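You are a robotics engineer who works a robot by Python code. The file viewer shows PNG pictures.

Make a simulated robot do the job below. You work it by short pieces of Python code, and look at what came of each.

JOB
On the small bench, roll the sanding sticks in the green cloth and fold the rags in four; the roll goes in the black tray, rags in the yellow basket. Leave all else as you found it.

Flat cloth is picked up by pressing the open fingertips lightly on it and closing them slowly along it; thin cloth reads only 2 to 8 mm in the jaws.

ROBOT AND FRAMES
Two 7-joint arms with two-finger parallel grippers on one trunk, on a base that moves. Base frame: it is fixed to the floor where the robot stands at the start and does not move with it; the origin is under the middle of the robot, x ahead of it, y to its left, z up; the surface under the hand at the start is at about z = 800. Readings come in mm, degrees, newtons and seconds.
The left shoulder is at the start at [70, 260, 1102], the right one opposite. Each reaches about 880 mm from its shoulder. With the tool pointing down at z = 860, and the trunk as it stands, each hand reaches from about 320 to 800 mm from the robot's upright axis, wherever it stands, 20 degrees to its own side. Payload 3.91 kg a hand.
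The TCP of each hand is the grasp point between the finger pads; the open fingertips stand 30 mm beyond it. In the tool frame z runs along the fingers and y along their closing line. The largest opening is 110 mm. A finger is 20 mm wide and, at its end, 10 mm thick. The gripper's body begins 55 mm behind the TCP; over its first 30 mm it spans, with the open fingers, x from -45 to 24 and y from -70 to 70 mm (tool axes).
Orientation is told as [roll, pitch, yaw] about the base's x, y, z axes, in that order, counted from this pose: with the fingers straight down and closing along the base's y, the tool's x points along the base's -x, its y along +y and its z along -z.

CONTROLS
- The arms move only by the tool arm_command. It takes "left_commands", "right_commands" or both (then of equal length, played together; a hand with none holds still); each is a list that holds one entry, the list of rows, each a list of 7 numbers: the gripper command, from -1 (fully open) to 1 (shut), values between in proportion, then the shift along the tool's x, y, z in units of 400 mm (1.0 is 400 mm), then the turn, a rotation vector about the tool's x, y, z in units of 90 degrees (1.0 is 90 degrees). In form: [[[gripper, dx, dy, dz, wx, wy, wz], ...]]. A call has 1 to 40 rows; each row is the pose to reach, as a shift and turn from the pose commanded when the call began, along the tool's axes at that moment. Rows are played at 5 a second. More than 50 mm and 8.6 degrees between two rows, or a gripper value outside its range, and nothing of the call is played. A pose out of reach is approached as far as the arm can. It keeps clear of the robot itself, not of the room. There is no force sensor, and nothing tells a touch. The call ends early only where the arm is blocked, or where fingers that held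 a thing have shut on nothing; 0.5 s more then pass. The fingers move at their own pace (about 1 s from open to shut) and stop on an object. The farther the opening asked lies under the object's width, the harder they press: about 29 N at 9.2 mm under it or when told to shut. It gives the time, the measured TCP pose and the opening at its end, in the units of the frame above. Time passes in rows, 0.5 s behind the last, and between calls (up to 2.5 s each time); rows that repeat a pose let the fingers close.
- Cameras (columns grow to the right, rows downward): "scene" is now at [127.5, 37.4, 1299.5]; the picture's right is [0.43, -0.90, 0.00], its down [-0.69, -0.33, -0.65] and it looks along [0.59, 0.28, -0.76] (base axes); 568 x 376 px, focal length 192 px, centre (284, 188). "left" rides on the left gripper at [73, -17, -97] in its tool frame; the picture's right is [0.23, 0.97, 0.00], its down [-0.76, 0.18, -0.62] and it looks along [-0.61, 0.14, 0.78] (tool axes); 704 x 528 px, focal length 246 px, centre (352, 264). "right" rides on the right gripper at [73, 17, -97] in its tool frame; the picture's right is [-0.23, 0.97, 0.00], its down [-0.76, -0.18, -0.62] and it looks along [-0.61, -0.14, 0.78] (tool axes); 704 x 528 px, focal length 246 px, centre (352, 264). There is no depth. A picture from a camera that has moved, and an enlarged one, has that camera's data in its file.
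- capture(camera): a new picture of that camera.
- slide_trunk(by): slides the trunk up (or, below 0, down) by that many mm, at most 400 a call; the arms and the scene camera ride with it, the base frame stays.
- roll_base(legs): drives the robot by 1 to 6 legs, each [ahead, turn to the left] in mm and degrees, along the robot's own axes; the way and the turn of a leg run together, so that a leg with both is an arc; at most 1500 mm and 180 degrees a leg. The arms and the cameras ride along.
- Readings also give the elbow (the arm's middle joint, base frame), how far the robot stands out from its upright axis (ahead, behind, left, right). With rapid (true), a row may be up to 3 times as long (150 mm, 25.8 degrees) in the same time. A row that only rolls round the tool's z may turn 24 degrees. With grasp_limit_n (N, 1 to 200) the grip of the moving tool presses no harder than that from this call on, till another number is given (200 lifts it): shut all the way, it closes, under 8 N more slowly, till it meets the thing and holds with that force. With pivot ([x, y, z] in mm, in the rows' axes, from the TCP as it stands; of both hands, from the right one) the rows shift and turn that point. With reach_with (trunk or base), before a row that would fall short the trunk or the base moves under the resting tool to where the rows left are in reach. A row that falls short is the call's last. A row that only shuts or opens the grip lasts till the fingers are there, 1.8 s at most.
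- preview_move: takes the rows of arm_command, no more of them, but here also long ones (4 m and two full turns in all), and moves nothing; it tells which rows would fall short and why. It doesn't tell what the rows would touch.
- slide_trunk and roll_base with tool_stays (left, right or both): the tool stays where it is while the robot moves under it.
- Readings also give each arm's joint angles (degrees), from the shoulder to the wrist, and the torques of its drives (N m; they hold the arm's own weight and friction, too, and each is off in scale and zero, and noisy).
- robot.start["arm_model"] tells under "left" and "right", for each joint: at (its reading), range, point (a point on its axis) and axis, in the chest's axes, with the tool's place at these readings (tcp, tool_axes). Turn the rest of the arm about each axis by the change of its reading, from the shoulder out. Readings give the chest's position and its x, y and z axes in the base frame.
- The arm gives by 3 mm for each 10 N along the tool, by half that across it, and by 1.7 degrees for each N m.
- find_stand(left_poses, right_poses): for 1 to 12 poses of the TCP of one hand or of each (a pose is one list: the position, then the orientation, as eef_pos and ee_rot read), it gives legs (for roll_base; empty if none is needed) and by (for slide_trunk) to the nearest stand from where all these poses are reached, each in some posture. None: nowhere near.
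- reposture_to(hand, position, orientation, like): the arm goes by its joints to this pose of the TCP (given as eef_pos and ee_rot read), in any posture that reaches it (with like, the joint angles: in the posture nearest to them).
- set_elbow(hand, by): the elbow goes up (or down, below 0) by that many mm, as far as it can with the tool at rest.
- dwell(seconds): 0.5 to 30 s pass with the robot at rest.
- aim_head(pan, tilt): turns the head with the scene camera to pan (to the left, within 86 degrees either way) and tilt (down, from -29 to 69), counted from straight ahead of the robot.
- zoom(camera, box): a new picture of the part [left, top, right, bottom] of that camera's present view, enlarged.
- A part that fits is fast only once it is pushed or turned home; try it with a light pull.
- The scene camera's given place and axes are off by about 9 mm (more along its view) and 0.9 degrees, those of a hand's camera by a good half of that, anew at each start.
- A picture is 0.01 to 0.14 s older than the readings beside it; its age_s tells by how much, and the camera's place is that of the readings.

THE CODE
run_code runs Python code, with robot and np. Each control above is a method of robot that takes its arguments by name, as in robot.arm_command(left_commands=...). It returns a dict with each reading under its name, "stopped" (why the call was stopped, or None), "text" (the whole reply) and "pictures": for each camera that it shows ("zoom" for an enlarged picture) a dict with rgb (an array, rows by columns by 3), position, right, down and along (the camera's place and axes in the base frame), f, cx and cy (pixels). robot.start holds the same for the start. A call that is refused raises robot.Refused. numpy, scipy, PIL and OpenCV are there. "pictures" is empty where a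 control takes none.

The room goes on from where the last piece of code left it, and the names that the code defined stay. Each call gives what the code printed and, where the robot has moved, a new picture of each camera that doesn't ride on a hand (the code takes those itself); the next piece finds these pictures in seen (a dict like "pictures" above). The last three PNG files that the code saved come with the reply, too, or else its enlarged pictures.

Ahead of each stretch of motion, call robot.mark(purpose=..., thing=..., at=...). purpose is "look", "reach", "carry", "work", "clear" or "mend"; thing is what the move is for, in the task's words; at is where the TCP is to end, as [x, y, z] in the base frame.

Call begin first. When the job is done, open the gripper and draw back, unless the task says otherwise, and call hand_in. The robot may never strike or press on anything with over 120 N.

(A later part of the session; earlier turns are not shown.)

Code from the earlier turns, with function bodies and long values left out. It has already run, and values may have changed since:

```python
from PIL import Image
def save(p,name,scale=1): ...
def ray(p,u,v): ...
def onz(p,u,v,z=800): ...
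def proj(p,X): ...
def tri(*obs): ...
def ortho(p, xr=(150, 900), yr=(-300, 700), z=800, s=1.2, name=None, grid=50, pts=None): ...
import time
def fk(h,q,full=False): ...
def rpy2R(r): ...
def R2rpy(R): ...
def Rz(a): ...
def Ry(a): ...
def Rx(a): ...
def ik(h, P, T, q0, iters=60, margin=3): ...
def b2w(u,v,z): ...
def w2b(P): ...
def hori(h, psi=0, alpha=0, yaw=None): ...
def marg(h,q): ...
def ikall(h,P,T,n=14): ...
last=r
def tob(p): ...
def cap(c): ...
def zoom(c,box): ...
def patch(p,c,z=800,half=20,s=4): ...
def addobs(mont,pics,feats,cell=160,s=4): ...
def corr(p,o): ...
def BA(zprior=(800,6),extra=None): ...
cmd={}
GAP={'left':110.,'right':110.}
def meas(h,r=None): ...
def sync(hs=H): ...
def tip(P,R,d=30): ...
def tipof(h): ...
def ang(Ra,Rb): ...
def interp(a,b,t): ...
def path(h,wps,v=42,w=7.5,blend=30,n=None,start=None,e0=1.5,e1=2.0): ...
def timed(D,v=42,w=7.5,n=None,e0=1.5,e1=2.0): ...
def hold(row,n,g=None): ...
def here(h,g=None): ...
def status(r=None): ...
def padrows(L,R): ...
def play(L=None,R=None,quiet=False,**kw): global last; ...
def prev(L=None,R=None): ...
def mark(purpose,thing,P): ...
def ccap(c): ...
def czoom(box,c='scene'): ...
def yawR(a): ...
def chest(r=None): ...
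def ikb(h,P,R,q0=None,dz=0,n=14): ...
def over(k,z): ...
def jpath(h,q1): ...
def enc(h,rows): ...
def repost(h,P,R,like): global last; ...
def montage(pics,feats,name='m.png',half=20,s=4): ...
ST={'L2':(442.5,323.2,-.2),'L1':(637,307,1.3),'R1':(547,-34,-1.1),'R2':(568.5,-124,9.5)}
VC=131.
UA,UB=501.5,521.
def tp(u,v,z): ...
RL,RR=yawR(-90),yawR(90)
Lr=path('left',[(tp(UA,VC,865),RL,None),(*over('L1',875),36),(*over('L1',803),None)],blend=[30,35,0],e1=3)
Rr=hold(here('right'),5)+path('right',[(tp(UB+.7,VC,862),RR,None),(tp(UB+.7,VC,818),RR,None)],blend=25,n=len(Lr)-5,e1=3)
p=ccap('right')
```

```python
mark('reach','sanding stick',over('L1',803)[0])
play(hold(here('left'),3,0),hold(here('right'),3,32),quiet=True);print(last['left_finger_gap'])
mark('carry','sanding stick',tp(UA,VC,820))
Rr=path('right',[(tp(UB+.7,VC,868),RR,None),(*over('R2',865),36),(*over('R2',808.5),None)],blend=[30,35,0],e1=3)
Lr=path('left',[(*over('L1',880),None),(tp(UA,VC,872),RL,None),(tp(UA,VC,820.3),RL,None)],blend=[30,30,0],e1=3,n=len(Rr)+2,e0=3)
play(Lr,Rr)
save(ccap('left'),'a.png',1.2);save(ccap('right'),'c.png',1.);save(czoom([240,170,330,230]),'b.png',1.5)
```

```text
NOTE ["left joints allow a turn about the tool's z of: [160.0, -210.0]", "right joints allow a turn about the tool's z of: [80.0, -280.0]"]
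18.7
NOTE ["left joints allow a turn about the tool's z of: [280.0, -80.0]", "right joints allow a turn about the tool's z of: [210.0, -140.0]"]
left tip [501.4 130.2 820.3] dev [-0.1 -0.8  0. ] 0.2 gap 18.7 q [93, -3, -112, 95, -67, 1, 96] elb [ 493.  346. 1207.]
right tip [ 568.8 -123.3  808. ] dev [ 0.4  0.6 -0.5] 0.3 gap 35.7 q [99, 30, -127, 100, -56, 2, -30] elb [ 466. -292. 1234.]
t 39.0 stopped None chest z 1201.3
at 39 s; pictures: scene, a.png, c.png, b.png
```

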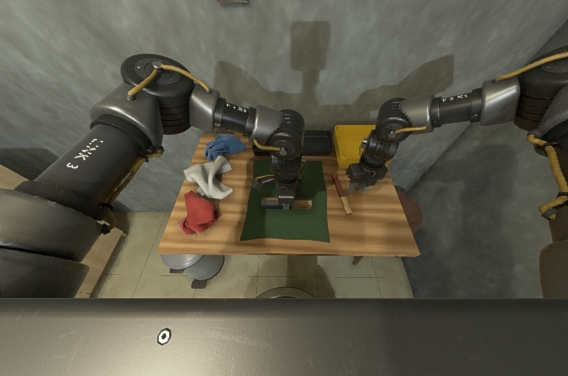

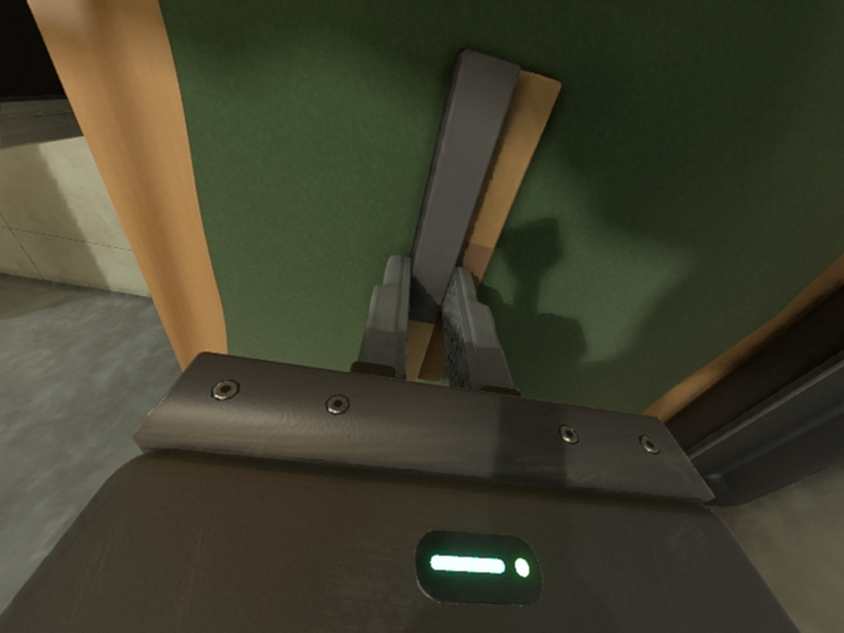

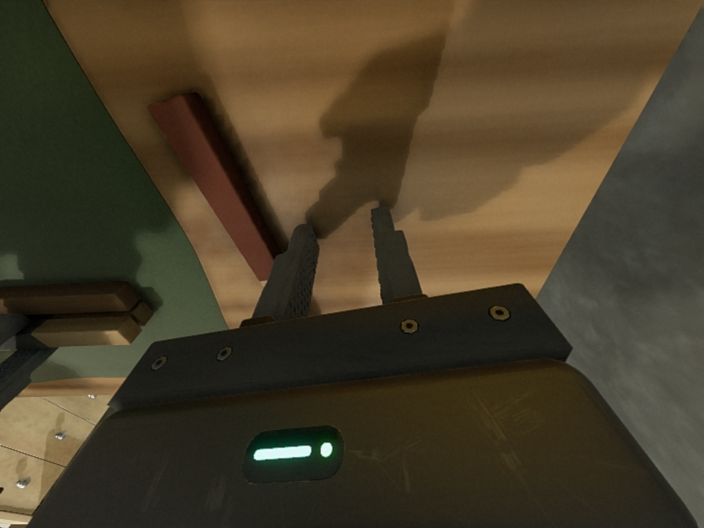

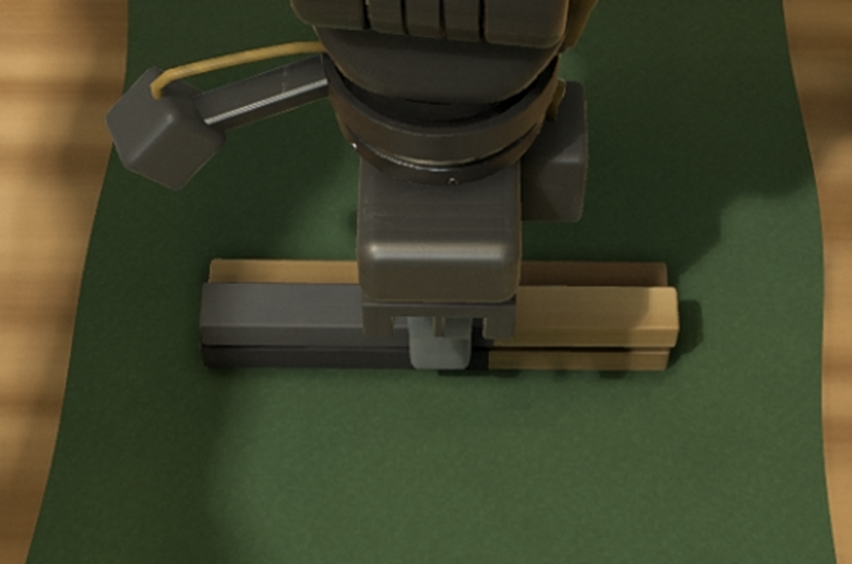

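```python
p=ccap('right');z=czoom([310,160,400,220]);zz=czoom([150,100,430,285])
a=ortho(p,xr=(440,700),yr=(-180,20),z=814.5,s=3,grid=20)
b=ortho(z,xr=(440,700),yr=(-180,20),z=814.5,s=3,grid=20)
Image.fromarray(np.hstack([np.array(a),np.array(b)])).save('c.png');save(zz,'a.png',2)
```

```text
at 39 s; pictures: c.png, a.png
```

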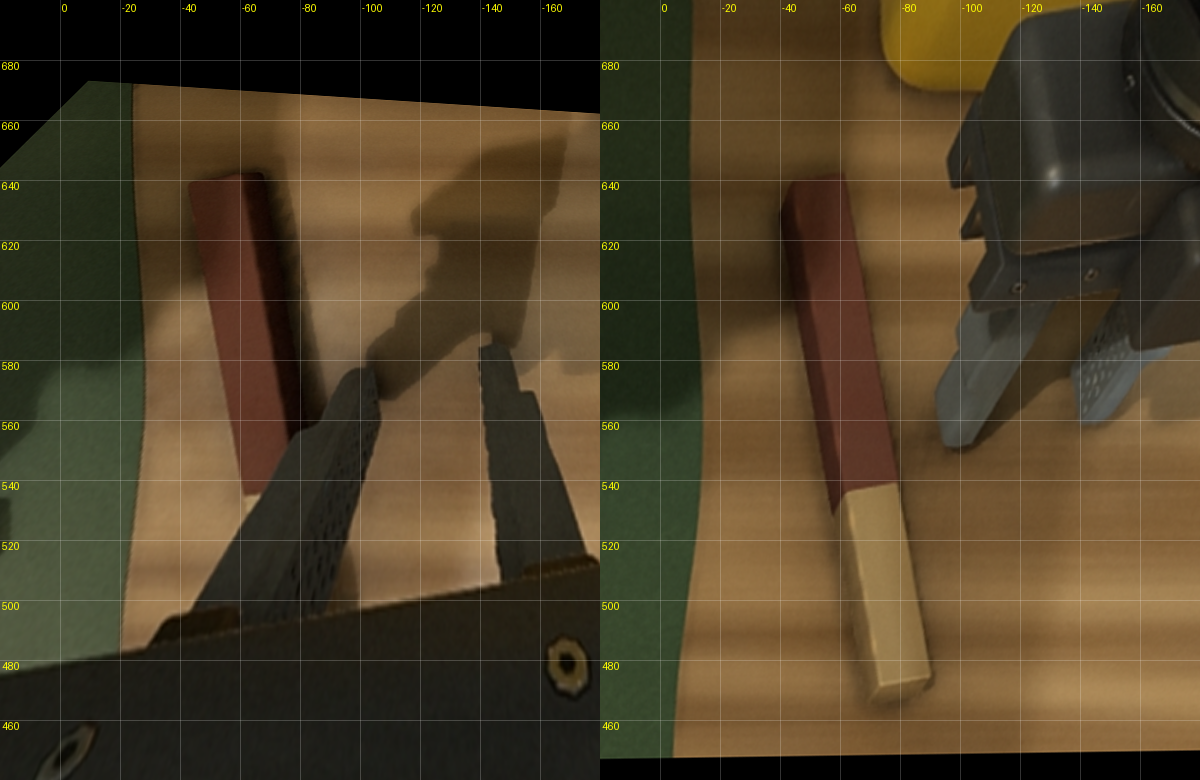

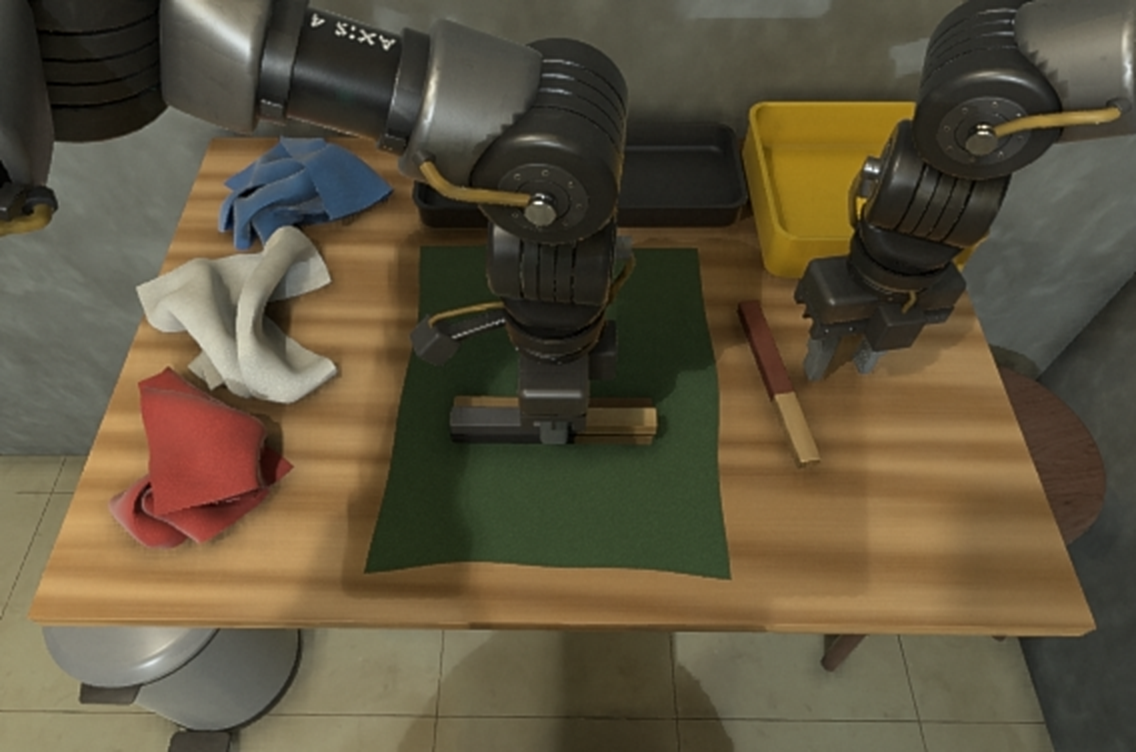

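```python
ST['R2']=(557,-66.5,9.8)
mark('mend','sanding stick',over('R2',808.3)[0])
Rr=path('right',[(cmd['right'][0]+[0,0,32],None,None),(*over('R2',840),None),(*over('R2',808.3),None)],blend=14,v=25,e1=2.5)
Lr=hold(here('left'),2,30)+path('left',[(tp(UA,VC,865),RL,None),(tp(402,VC+95,850),RL,34)],blend=25)
prev(Lr,Rr)
play(Lr,Rr)
save(ccap('right'),'c.png',1.)
```

```text
8 rows: every row is in reach
NOTE ["left joints allow a turn about the tool's z of: [290.0, -50.0]", "right joints allow a turn about the tool's z of: [200.0, -150.0]"]
left tip [402.2 225.5 850.7] dev [ 0.2 -0.5  0.7] 0.2 gap 33.8 q [95, 9, -111, 129, -71, -8, 116] elb [ 492.  425. 1227.]
right tip [557.3 -66.6 807.9] dev [ 0.4 -0.1 -0.4] 0.2 gap 35.7 q [97, 24, -124, 102, -58, 0, -22] elb [ 483. -253. 1228.]
t 41.1 stopped None chest z 1202.3
at 41 s; pictures: scene, c.png
```

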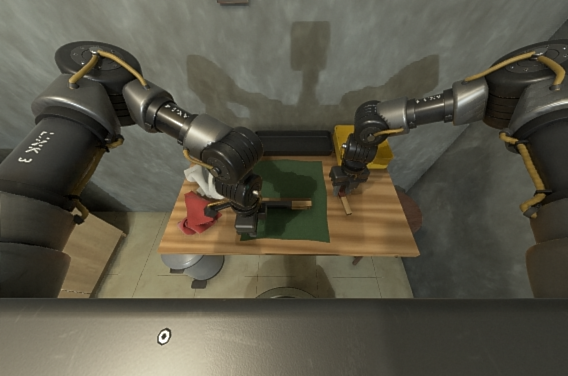

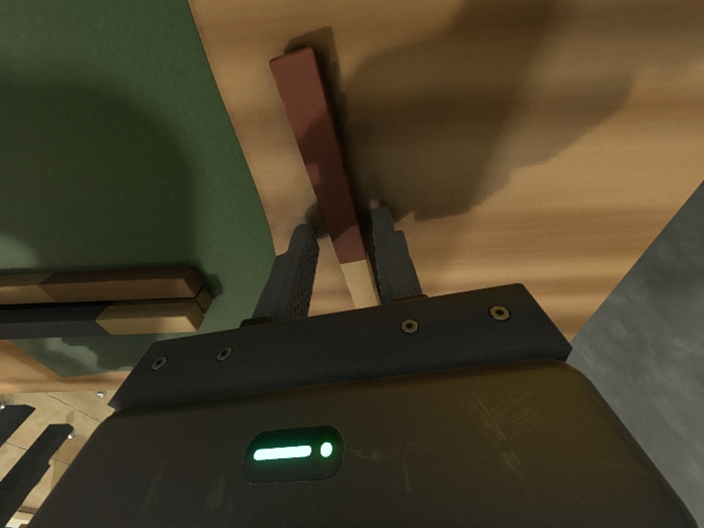

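```python
mark('reach','sanding stick',over('R2',808)[0])
play(R=hold(here('right'),3,0),quiet=True);print(last['right_finger_gap'])
mark('carry','sanding stick',tp(UB,VC,832))
Rr=path('right',[(*over('R2',872),None),(tp(UB+.7,VC,872),RR,None),(tp(UB+.7,VC,832.5),RR,None)],blend=[28,22,0],e1=3)
Lr=path('left',[(tp(401,VC+108,815),RL,34)],n=len(Rr)-5)
prev(Lr,Rr);play(Lr,Rr)
save(ccap('right'),'a.png',1.2);save(ccap('left'),'c.png',1.);save(czoom([240,170,330,230]),'b.png',1.5)
```

```text
NOTE ["right joints allow a turn about the tool's z of: [200.0, -150.0]"]
18.7
18 rows: every row is in reach
NOTE ["left joints allow a turn about the tool's z of: [280.0, -60.0]", "right joints allow a turn about the tool's z of: [80.0, -280.0]"]
left tip [401.3 238.5 815.4] dev [ 0.4 -0.5  0.4] 0.2 gap 33.8 q [91, 10, -114, 127, -70, -13, 113] elb [ 492.  436. 1195.]
right tip [521.8 131.7 832.4] dev [ 0.1  0.7 -0.1] 0.2 gap 18.7 q [93, -1, -111, 92, -69, 2, 94] elb [ 501.  -87. 1212.]
t 46.4 stopped None chest z 1202.4
at 46 s; pictures: scene, a.png, c.png, b.png
```

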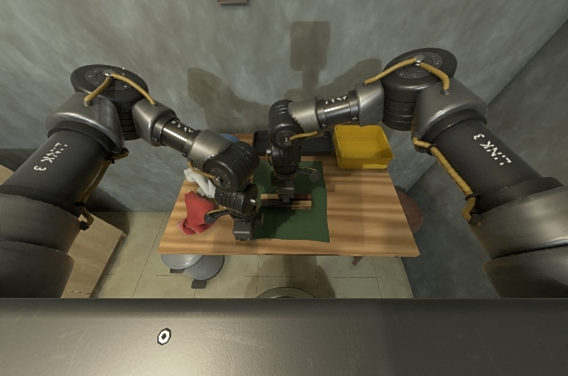

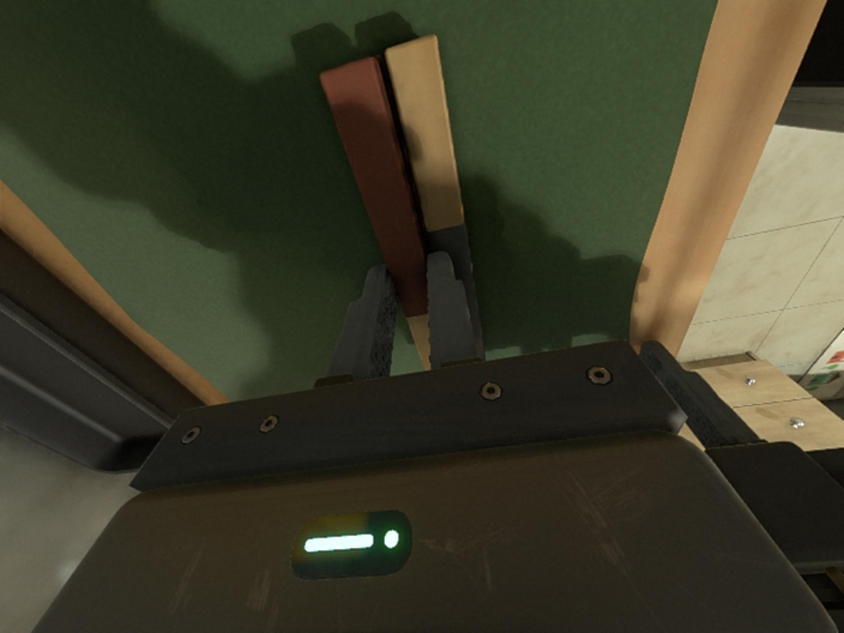

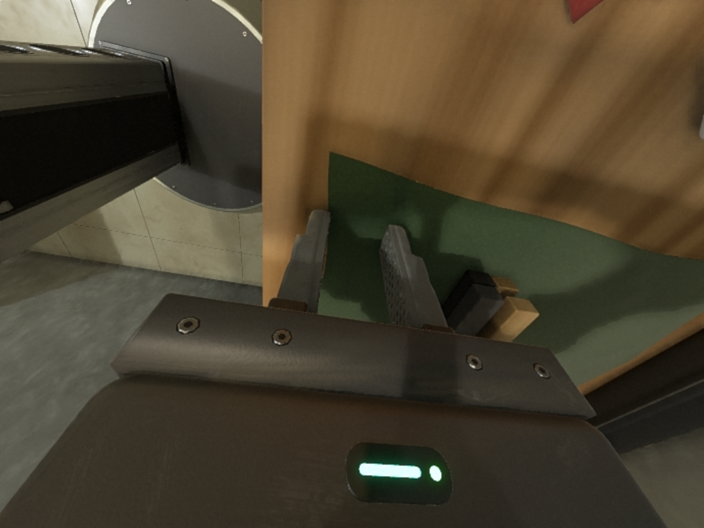

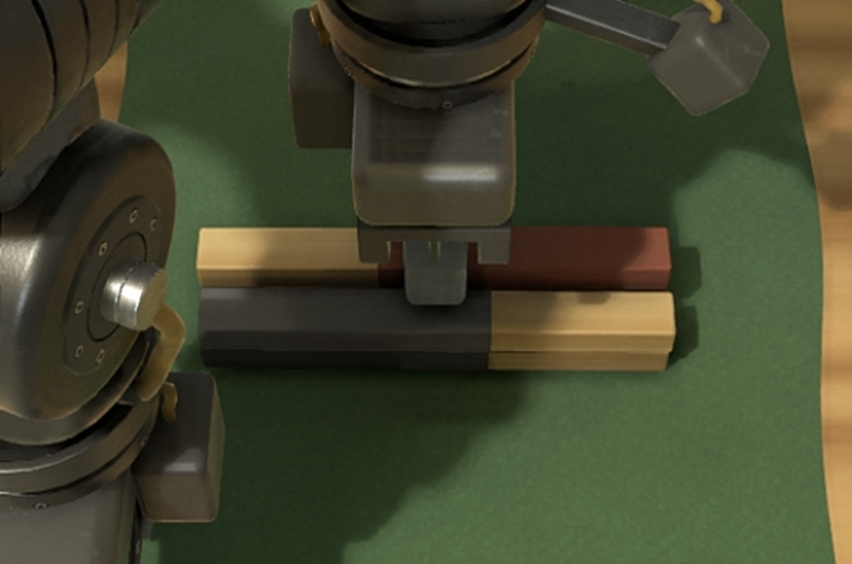

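```python
mark('clear','sanding stick',tp(UB,VC,860))
play(R=hold(here('right'),2,32),quiet=True)
mark('reach','green cloth',tp(405,VC-108,800.5))
Rr=path('right',[(tp(UB,VC-10,865),RR,None),(tp(404,VC-108,850),RR,None),(tp(404,VC-108,805),RR,None)],blend=[22,30,0],e1=2.5)
Rr+=[(tp(404,VC-108,z),RR,32) for z in (802,800.3)]
Lr=hold(here('left'),len(Rr)-5)+path('left',[(tp(405.5,VC+108,805),RL,None)],n=3)+[(tp(405.5,VC+108,z),RL,34) for z in (802,800.3)]
play(Lr,Rr)
save(ccap('right'),'a.png',1.);save(ccap('left'),'c.png',1.);save(czoom([230,170,340,250]),'b.png',1.5)
```

```text
NOTE ["right joints allow a turn about the tool's z of: [80.0, -280.0]"]
NOTE ["left joints allow a turn about the tool's z of: [280.0, -60.0]", "right joints allow a turn about the tool's z of: [60.0, -280.0]"]
left tip [406.  238.5 801.6] dev [ 0.5 -0.5  1.3] 0.1 gap 33.8 q [89, 11, -115, 124, -70, -15, 110] elb [ 491.  439. 1183.]
right tip [404.1  22.9 801.6] dev [ 0.1 -0.   1.3] 0.4 gap 31.7 q [91, 10, -118, 126, -67, -15, 113] elb [ 502. -166. 1194.]
t 49.3 stopped None chest z 1202.5
at 49 s; pictures: scene, a.png, c.png, b.png
```

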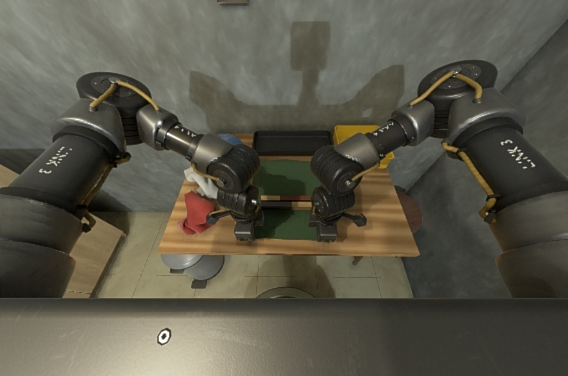

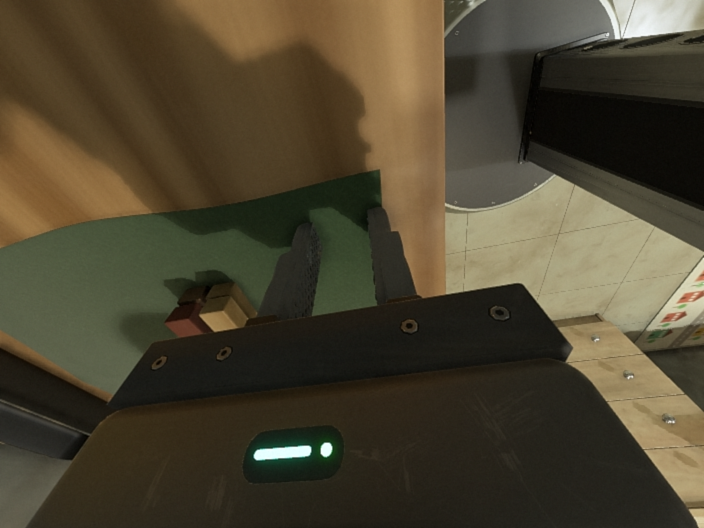

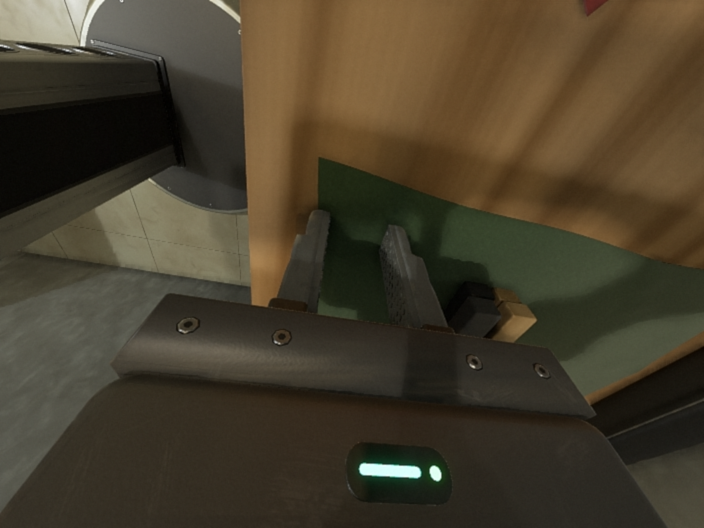

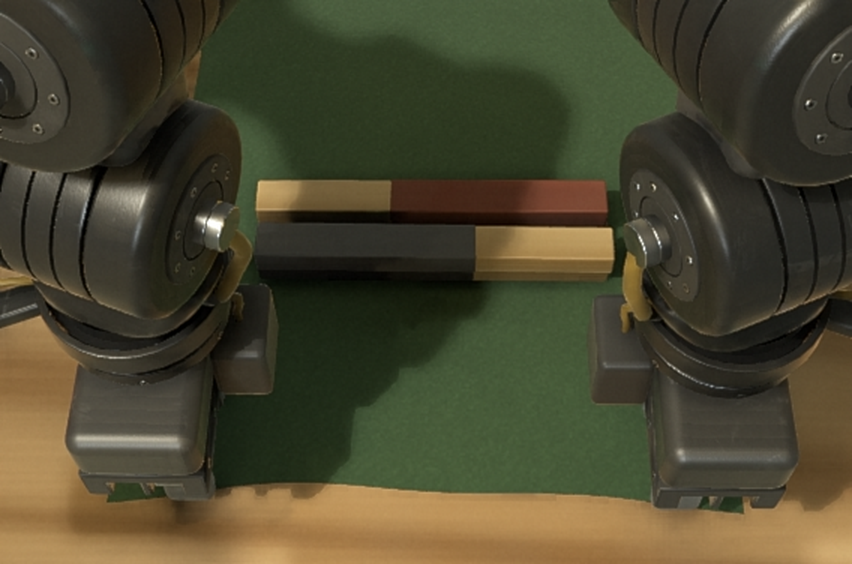

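```python
def pinchrows(h,shift=(0,0,0),n=5,tail=2):
    P,R=cmd[h];g0=GAP[h];sh=np.array(shift,float)
    rows=[(P+sh*(k/n),R,g0*(1-k/n)) for k in range(1,n+1)]
    return rows+hold(rows[-1],tail)
mark('reach','green cloth',cmd['left'][0]+[14,0,0])
t0=time.time()
play(pinchrows('left',(14,0,0)),pinchrows('right',(14,0,0)));print(time.time()-t0)
save(ccap('right'),'a.png',1.);save(ccap('left'),'c.png',1.);save(czoom([230,170,340,250]),'b.png',1.5)
```

```text
NOTE ["left joints allow a turn about the tool's z of: [280.0, -60.0]", "right joints allow a turn about the tool's z of: [60.0, -280.0]"]
left tip [418.7 238.3 801.6] dev [-0.8 -0.7  1.3] 0.1 gap 0.0 q [89, 12, -114, 122, -69, -14, 107] elb [ 491.  444. 1184.]
right tip [416.9  23.6 801.7] dev [-1.   0.6  1.4] 0.1 gap 1.8 q [91, 11, -118, 124, -66, -14, 110] elb [ 502. -172. 1195.]
t 51.1 stopped None chest z 1202.4
9.948829174041748
at 51 s; pictures: scene, a.png, c.png, b.png
```

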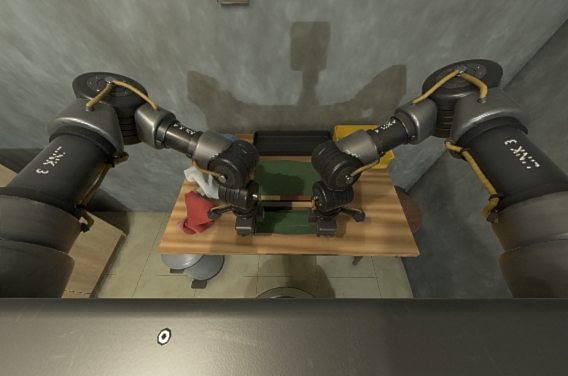

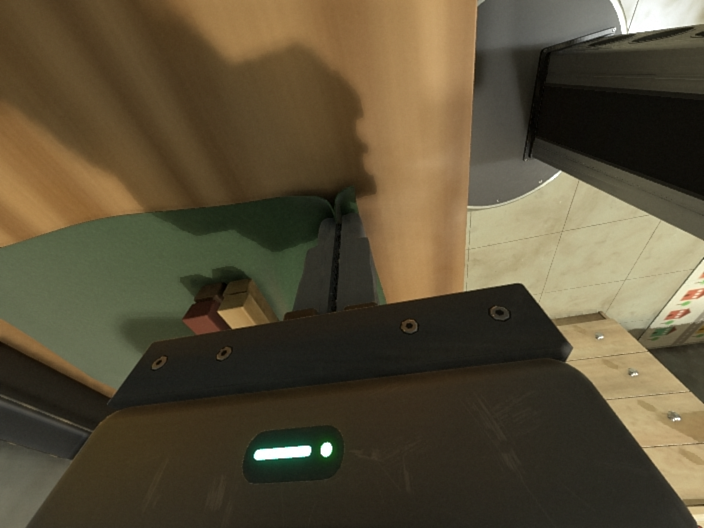

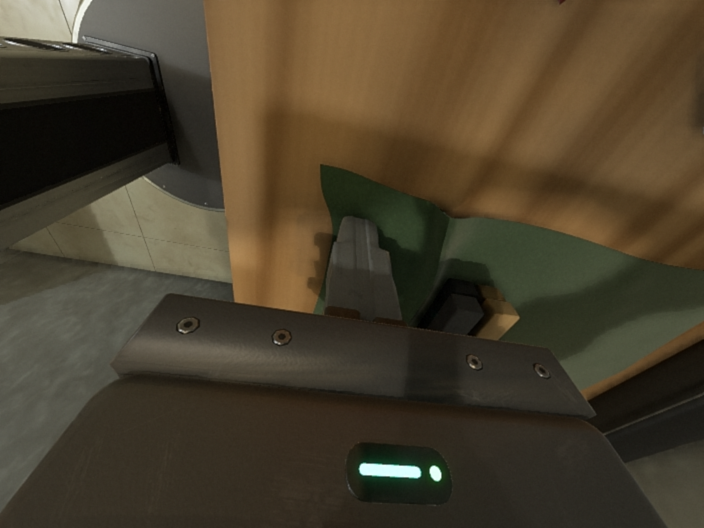

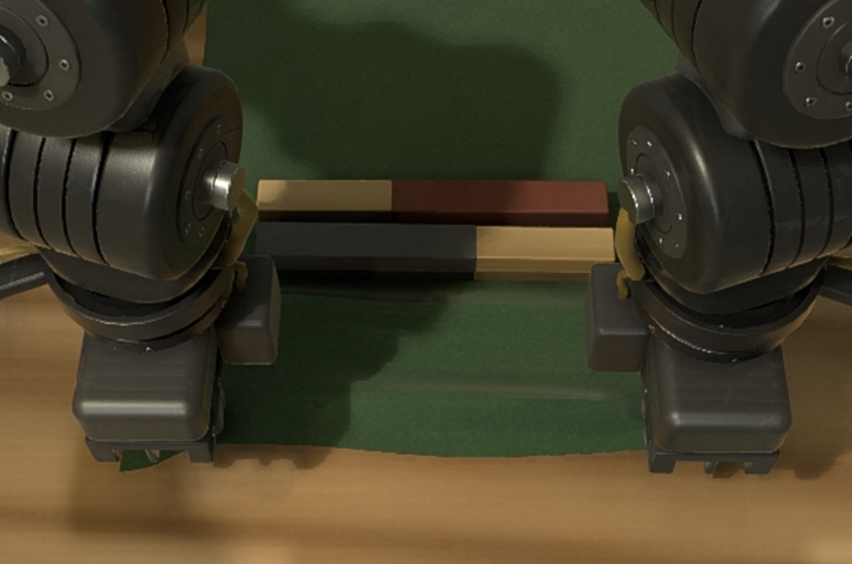

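```python
save(czoom([260,130,500,310],'left'),'a.png',1.5);save(czoom([240,140,440,290],'right'),'b.png',1.5)
ortho(ccap('left'),xr=(340,560),yr=(180,340),z=801.5,s=4,grid=20,name='c.png')
```

```text
at 51 s; pictures: a.png, b.png, c.png
```

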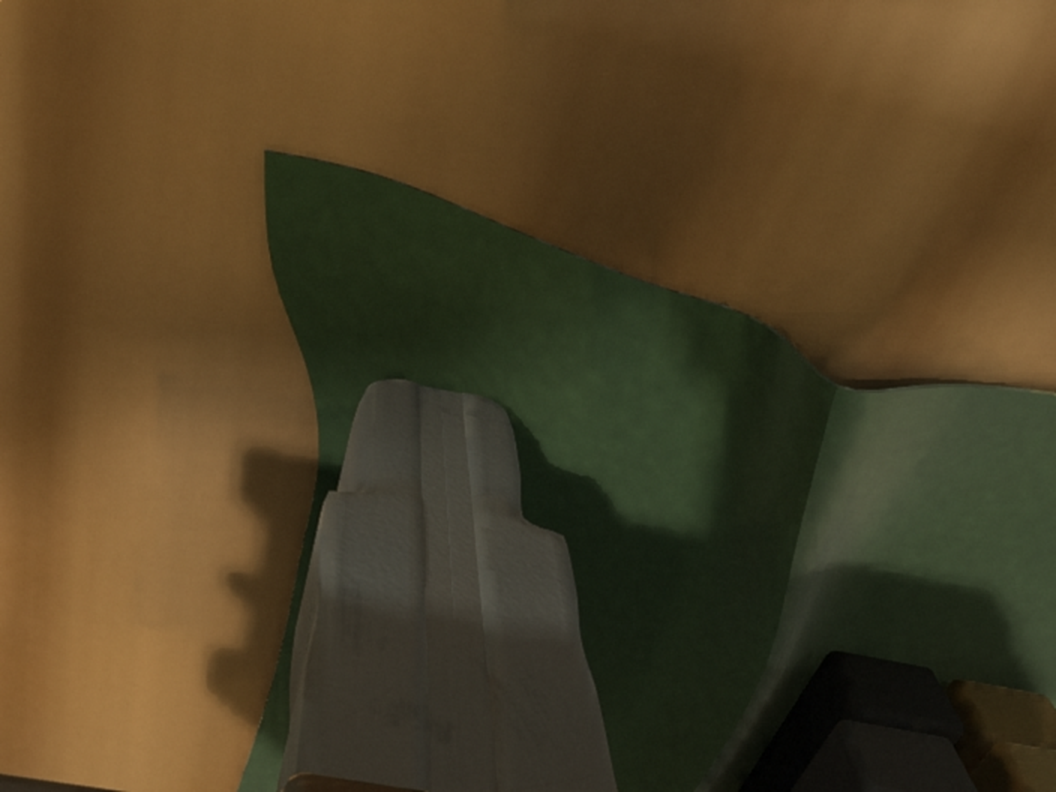

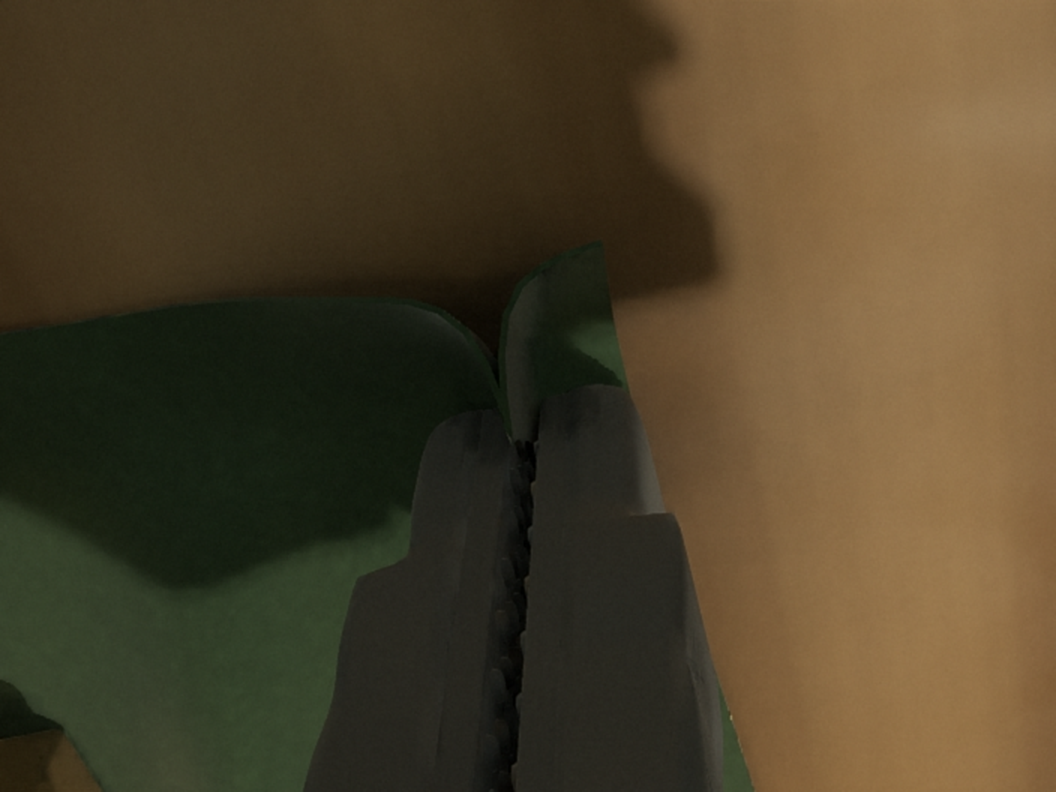

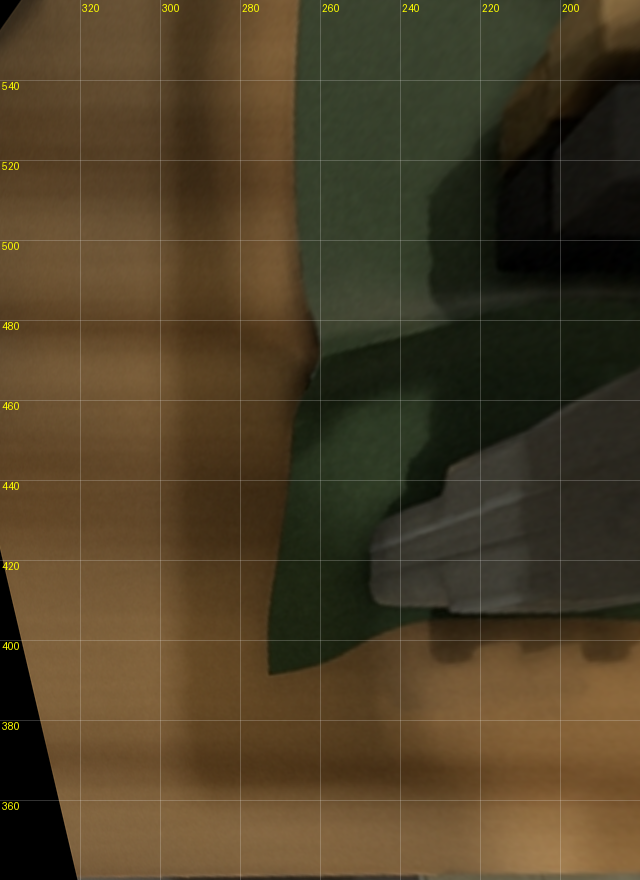

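```python
mark('mend','green cloth',tp(431,VC+108,799.3))
Lr=[(tp(422,VC+108,809),RL,0),(tp(428,VC+108,811),RL,42),(tp(431,VC+108,811),RL,42),(tp(431,VC+108,806),RL,42),(tp(431,VC+108,802),RL,42),(tp(431,VC+108,799.3),RL,42),(tp(431,VC+108,799.3),RL,42)]
Lr+=[(tp(431,VC+108,799.3),RL,g) for g in (35,28,21,14,7,0,0)]
play(Lr)
save(czoom([260,130,500,310],'left'),'a.png',1.2);save(czoom([230,170,340,250]),'b.png',1.5)
```

```text
NOTE ["left joints allow a turn about the tool's z of: [280.0, -70.0]"]
left tip [430.6 237.8 801.6] dev [-0.5 -1.1  2.3] 0.2 gap 2.2 q [90, 12, -115, 120, -68, -12, 105] elb [ 490.  445. 1188.]
right tip [417.3  23.5 801.7] dev [-0.6  0.5  1.4] 0.1 gap 1.8 q [91, 11, -117, 124, -66, -14, 110] elb [ 502. -172. 1195.]
t 59.9 stopped None chest z 1200.5
at 60 s; pictures: scene, a.png, b.png
```

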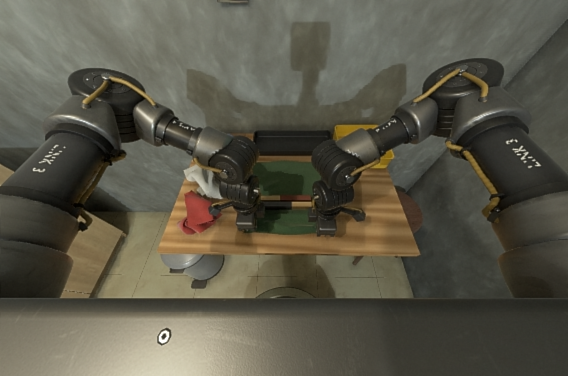

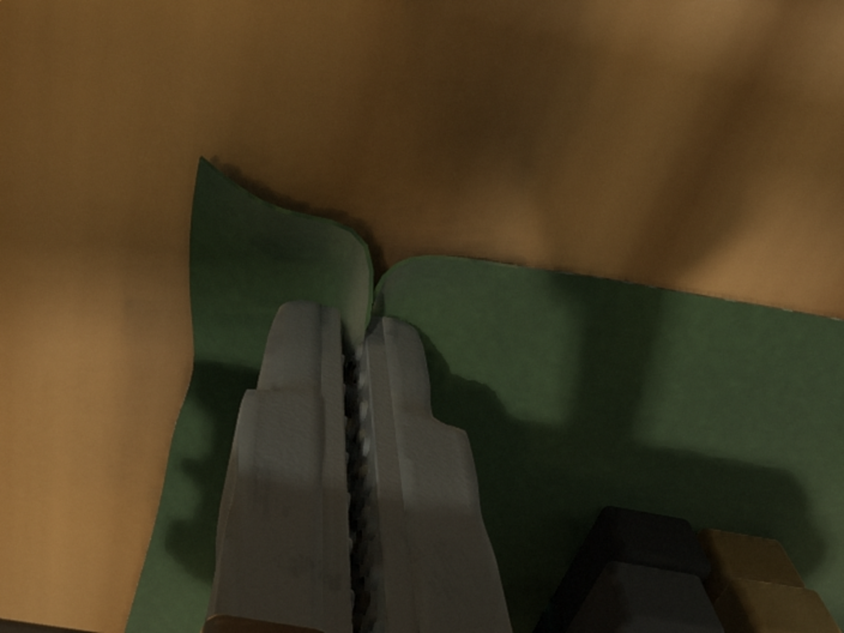

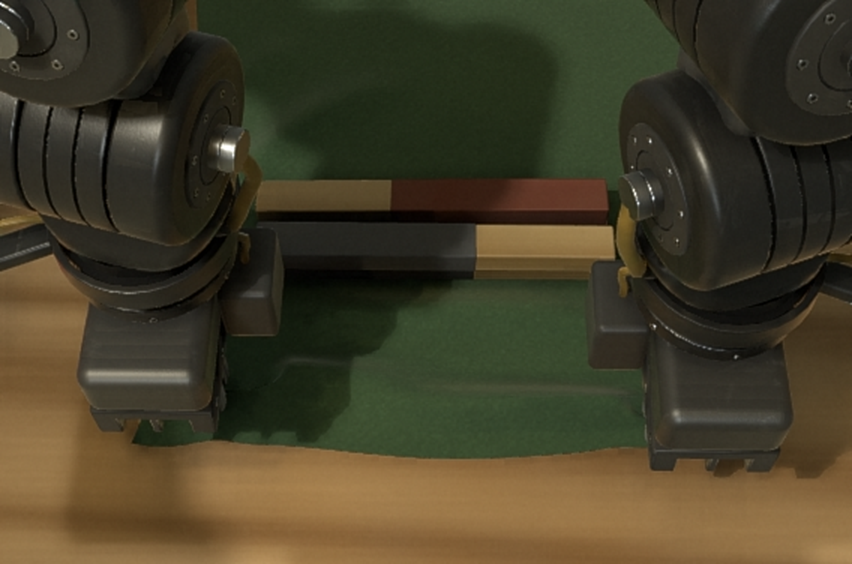

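```python
def flaprows(h,Lh,n=16,psi1=42,al1=12):
    v=cmd[h][0][1];D=[]
    for t in np.linspace(0,1,60):
        th=t*165
        if th<=90: r=Lh-2*min(1,th/30);u=492-r*np.cos(np.radians(th));z=801.5+r*np.sin(np.radians(th))
        else: r=Lh-2-29.5;u=492-r*np.cos(np.radians(th));z=831+r*np.sin(np.radians(th))
        s=np.clip((t-.1)/.9,0,1);R=hori(h,psi1*s,al1*s)
        D.append((tip([u,v,z],R),R,0))
    return timed(D,v=20,w=6,n=n)
Lr=flaprows('left',62);Rr=flaprows('right',74.5)
print([ (x[0]+x[1][:,2]*30).round().tolist() for x in Lr[::3]])
prev(Lr,Rr)
```

```text
[[430.0, 239.0, 806.0], [444.0, 239.0, 837.0], [470.0, 239.0, 857.0], [498.0, 239.0, 861.0], [515.0, 239.0, 851.0], [521.0, 239.0, 839.0]]
16 rows: every row is in reach
at 60 s; pictures: scene
```

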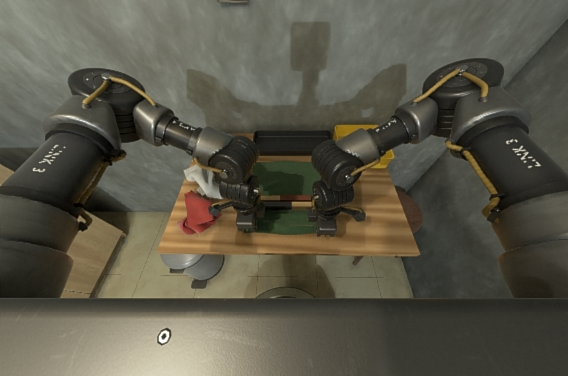

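```python
mark('work','green cloth',Lr[-1][0])
play(Lr,Rr)
def look(box=[230,150,340,240],hb=None):
    a=czoom(box);save(a,'a.png',1.6)
    l_=ccap('left');r_=ccap('right')
    g=lambda p:(255*(p['rgb']/255.)**0.7).astype(np.uint8)
    Image.fromarray(np.hstack([g(l_)[:400],g(r_)[:400]])).save('b.png')
    return a,l_,r_
V=look()
```

```text
NOTE ["left joints allow a turn about the tool's z of: [250.0, -130.0]", "right joints allow a turn about the tool's z of: [130.0, -250.0]"]
left tip [521.7 238.4 839.2] dev [ 0.2 -0.6  0.4] 0.4 gap 2.2 q [91, 2, -130, 58, -70, 62, 56] elb [ 495.  384. 1186.]
right tip [533.5  22.5 841.5] dev [-0.1 -0.5 -0.6] 0.1 gap 1.8 q [91, 2, -133, 57, -68, 65, 56] elb [ 503. -118. 1189.]
t 64.2 stopped None chest z 1201.8
at 64 s; pictures: scene, a.png, b.png
```

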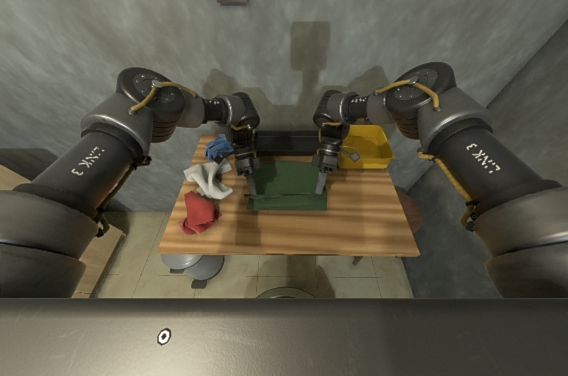

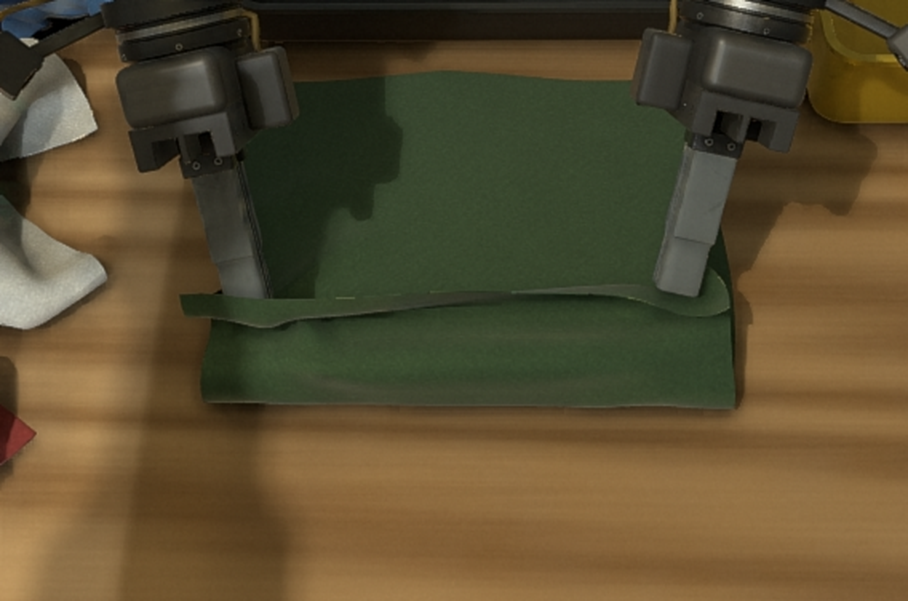

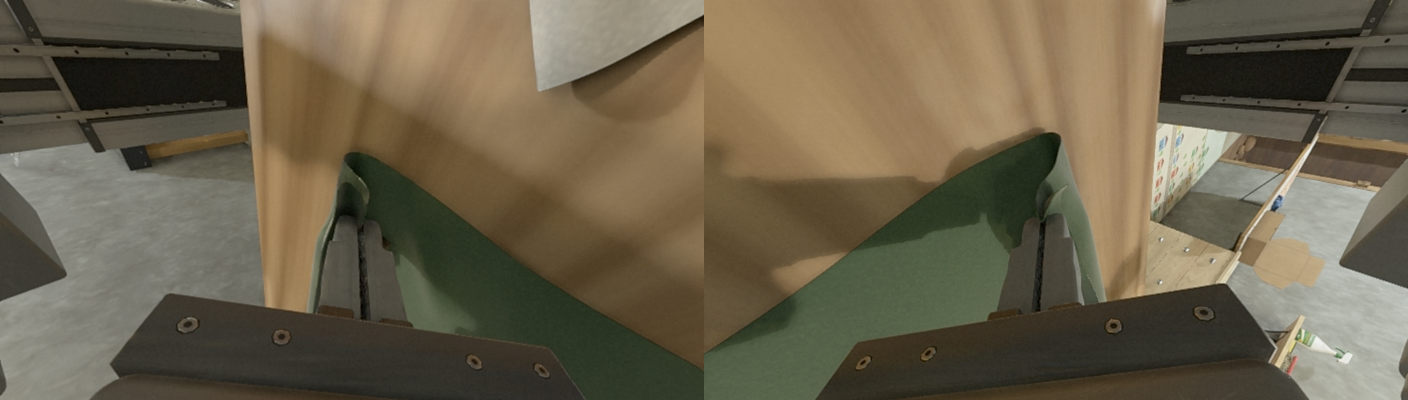

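```python
a,l_,r_=V
for nm,(x,y,z) in dict(foldL=(205,401,806),foldM=(470,405,806),foldR=(735,407,806),farL=(400,77,801.5)).items(): print(nm,onz(a,x/1.6,y/1.6,z).round(1))
print('L fold',tri((a,203/1.6,398/1.6),(l_,347,154)),'R fold',tri((a,735/1.6,404/1.6),(r_,1057-704,134)))
print('L corner',tri((a,181/1.6,295/1.6),(l_,345,166)))
for nm,c,bx in [('c.png','left',[280,120,440,260]),('d.png','right',[270,110,430,250])]:
    p=czoom(bx,c);p['rgb']=(255*(p['rgb']/255.)**0.7).astype(np.uint8);save(p,nm,1.2)
```

```text
foldL [485.5 264.3 806. ]
foldM [485.1 127.4 806. ]
foldR [485.8  -8.4 806. ]
farL [715.3 172.8 801.5]
L fold (array([482.09712909, 262.91496533, 815.94255576]), [np.float64(0.3), np.float64(0.3)]) R fold (array([484.48201049,  -7.62607958, 811.38497293]), [np.float64(0.3), np.float64(0.3)])
L corner (array([515.98466049, 276.70719041, 854.33099161]), [np.float64(5.2), np.float64(5.2)])
at 64 s; pictures: c.png, d.png
```

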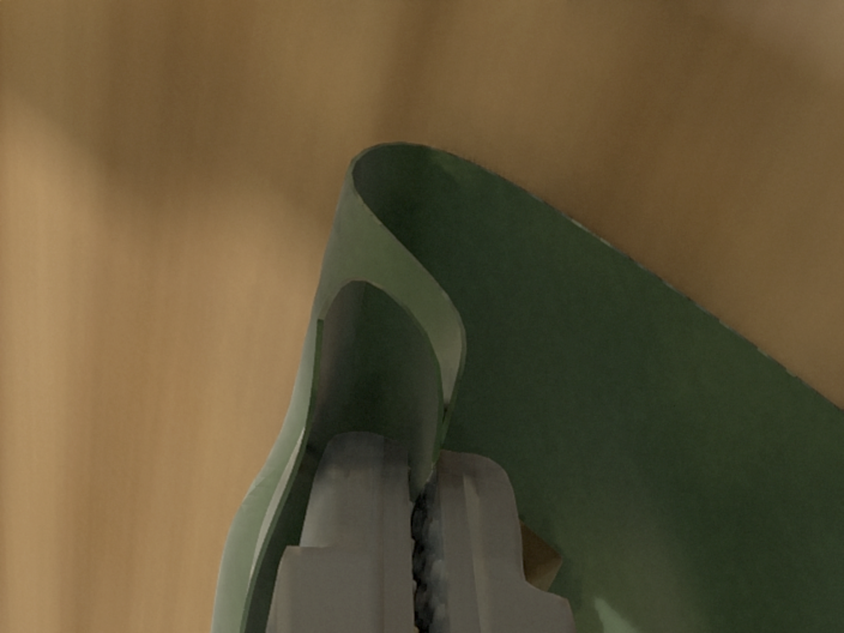

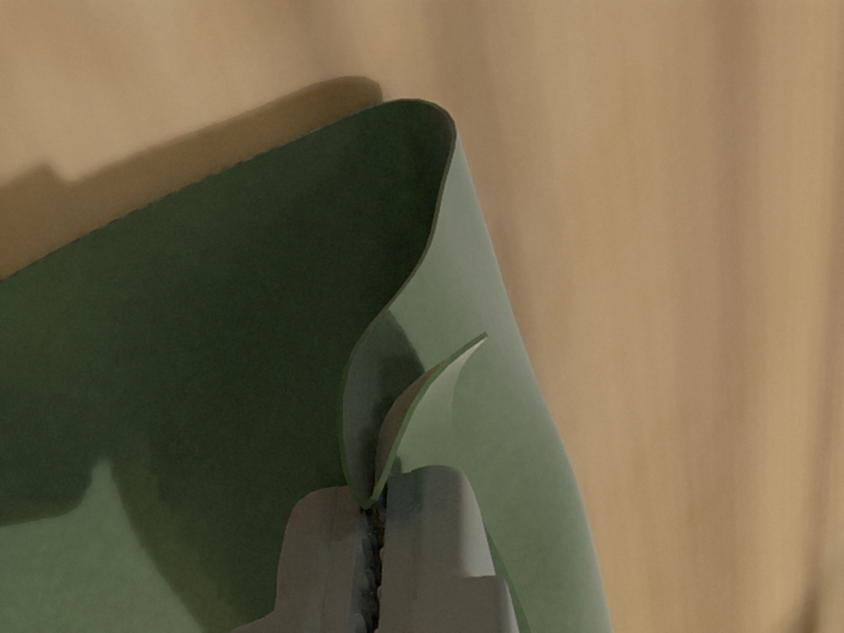

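```python
def hp(h,u,dv,z,psi,al,d=30):
    s=1 if h=='left' else -1;R=hori(h,psi,al);return tip([u,VC+s*dv,z],R,d),R
rows={}
for h,u in [('left',533),('right',544)]:
    a=path(h,[(*hp(h,u,108,831,44,12),None)],v=8,n=3)
    a+=hold(a[-1],1,22)
    a+=path(h,[(*hp(h,u+32,108,838,38,14),22),(*hp(h,u+30,100,885,20,20),30)],start=a[-1],v=20,w=6,blend=15)
    rows[h]=a
prev(rows['left'],rows['right'])
mark('work','green cloth',rows['left'][2][0])
play(rows['left'],rows['right']);V=look()
```

```text
12 rows: every row is in reach
NOTE ["left joints allow a turn about the tool's z of: [260.0, -110.0]", "right joints allow a turn about the tool's z of: [110.0, -260.0]"]
left tip [563.7 230.6 885.8] dev [ 0.6 -0.3  0.8] 0.2 gap 30.2 q [93, 19, -107, 81, -65, 32, 68] elb [ 480.  492. 1214.]
right tip [574.3  31.  885.3] dev [ 0.2 -0.   0.3] 0.3 gap 29.8 q [94, 20, -108, 81, -64, 33, 68] elb [ 490. -230. 1217.]
t 67.3 stopped None chest z 1201.8
at 67 s; pictures: scene, a.png, b.png
```

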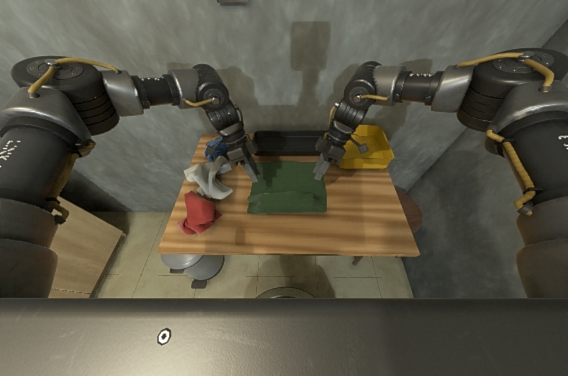

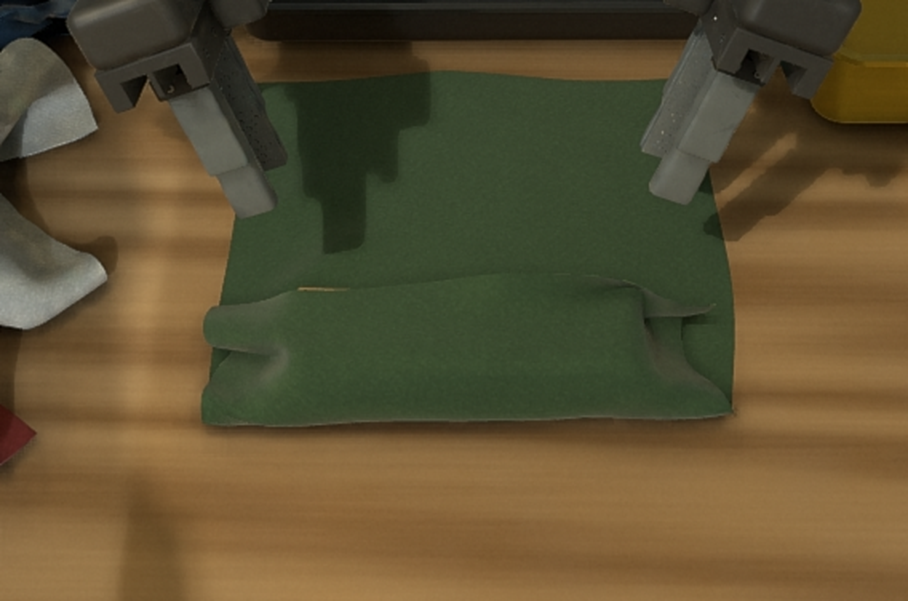

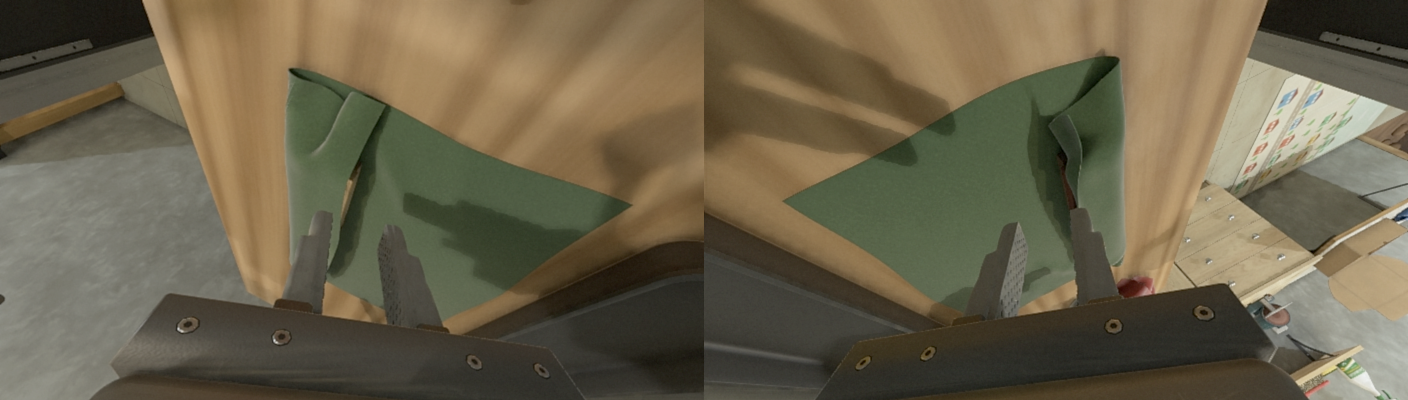

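```python
ims=[]
for c,bx in [('left',[240,50,480,290]),('right',[260,40,500,280])]:
    p=czoom(bx,c);ims.append(p);p=dict(p);p['rgb']=(255*(p['rgb']/255.)**0.7).astype(np.uint8);save(p,c+'.png',1.5)
a=czoom([240,175,335,225]);ortho(a,xr=(440,600),yr=(-30,290),z=831,s=4,grid=20,name='c.png')
```

```text
at 67 s; pictures: left.png, right.png, c.png
```

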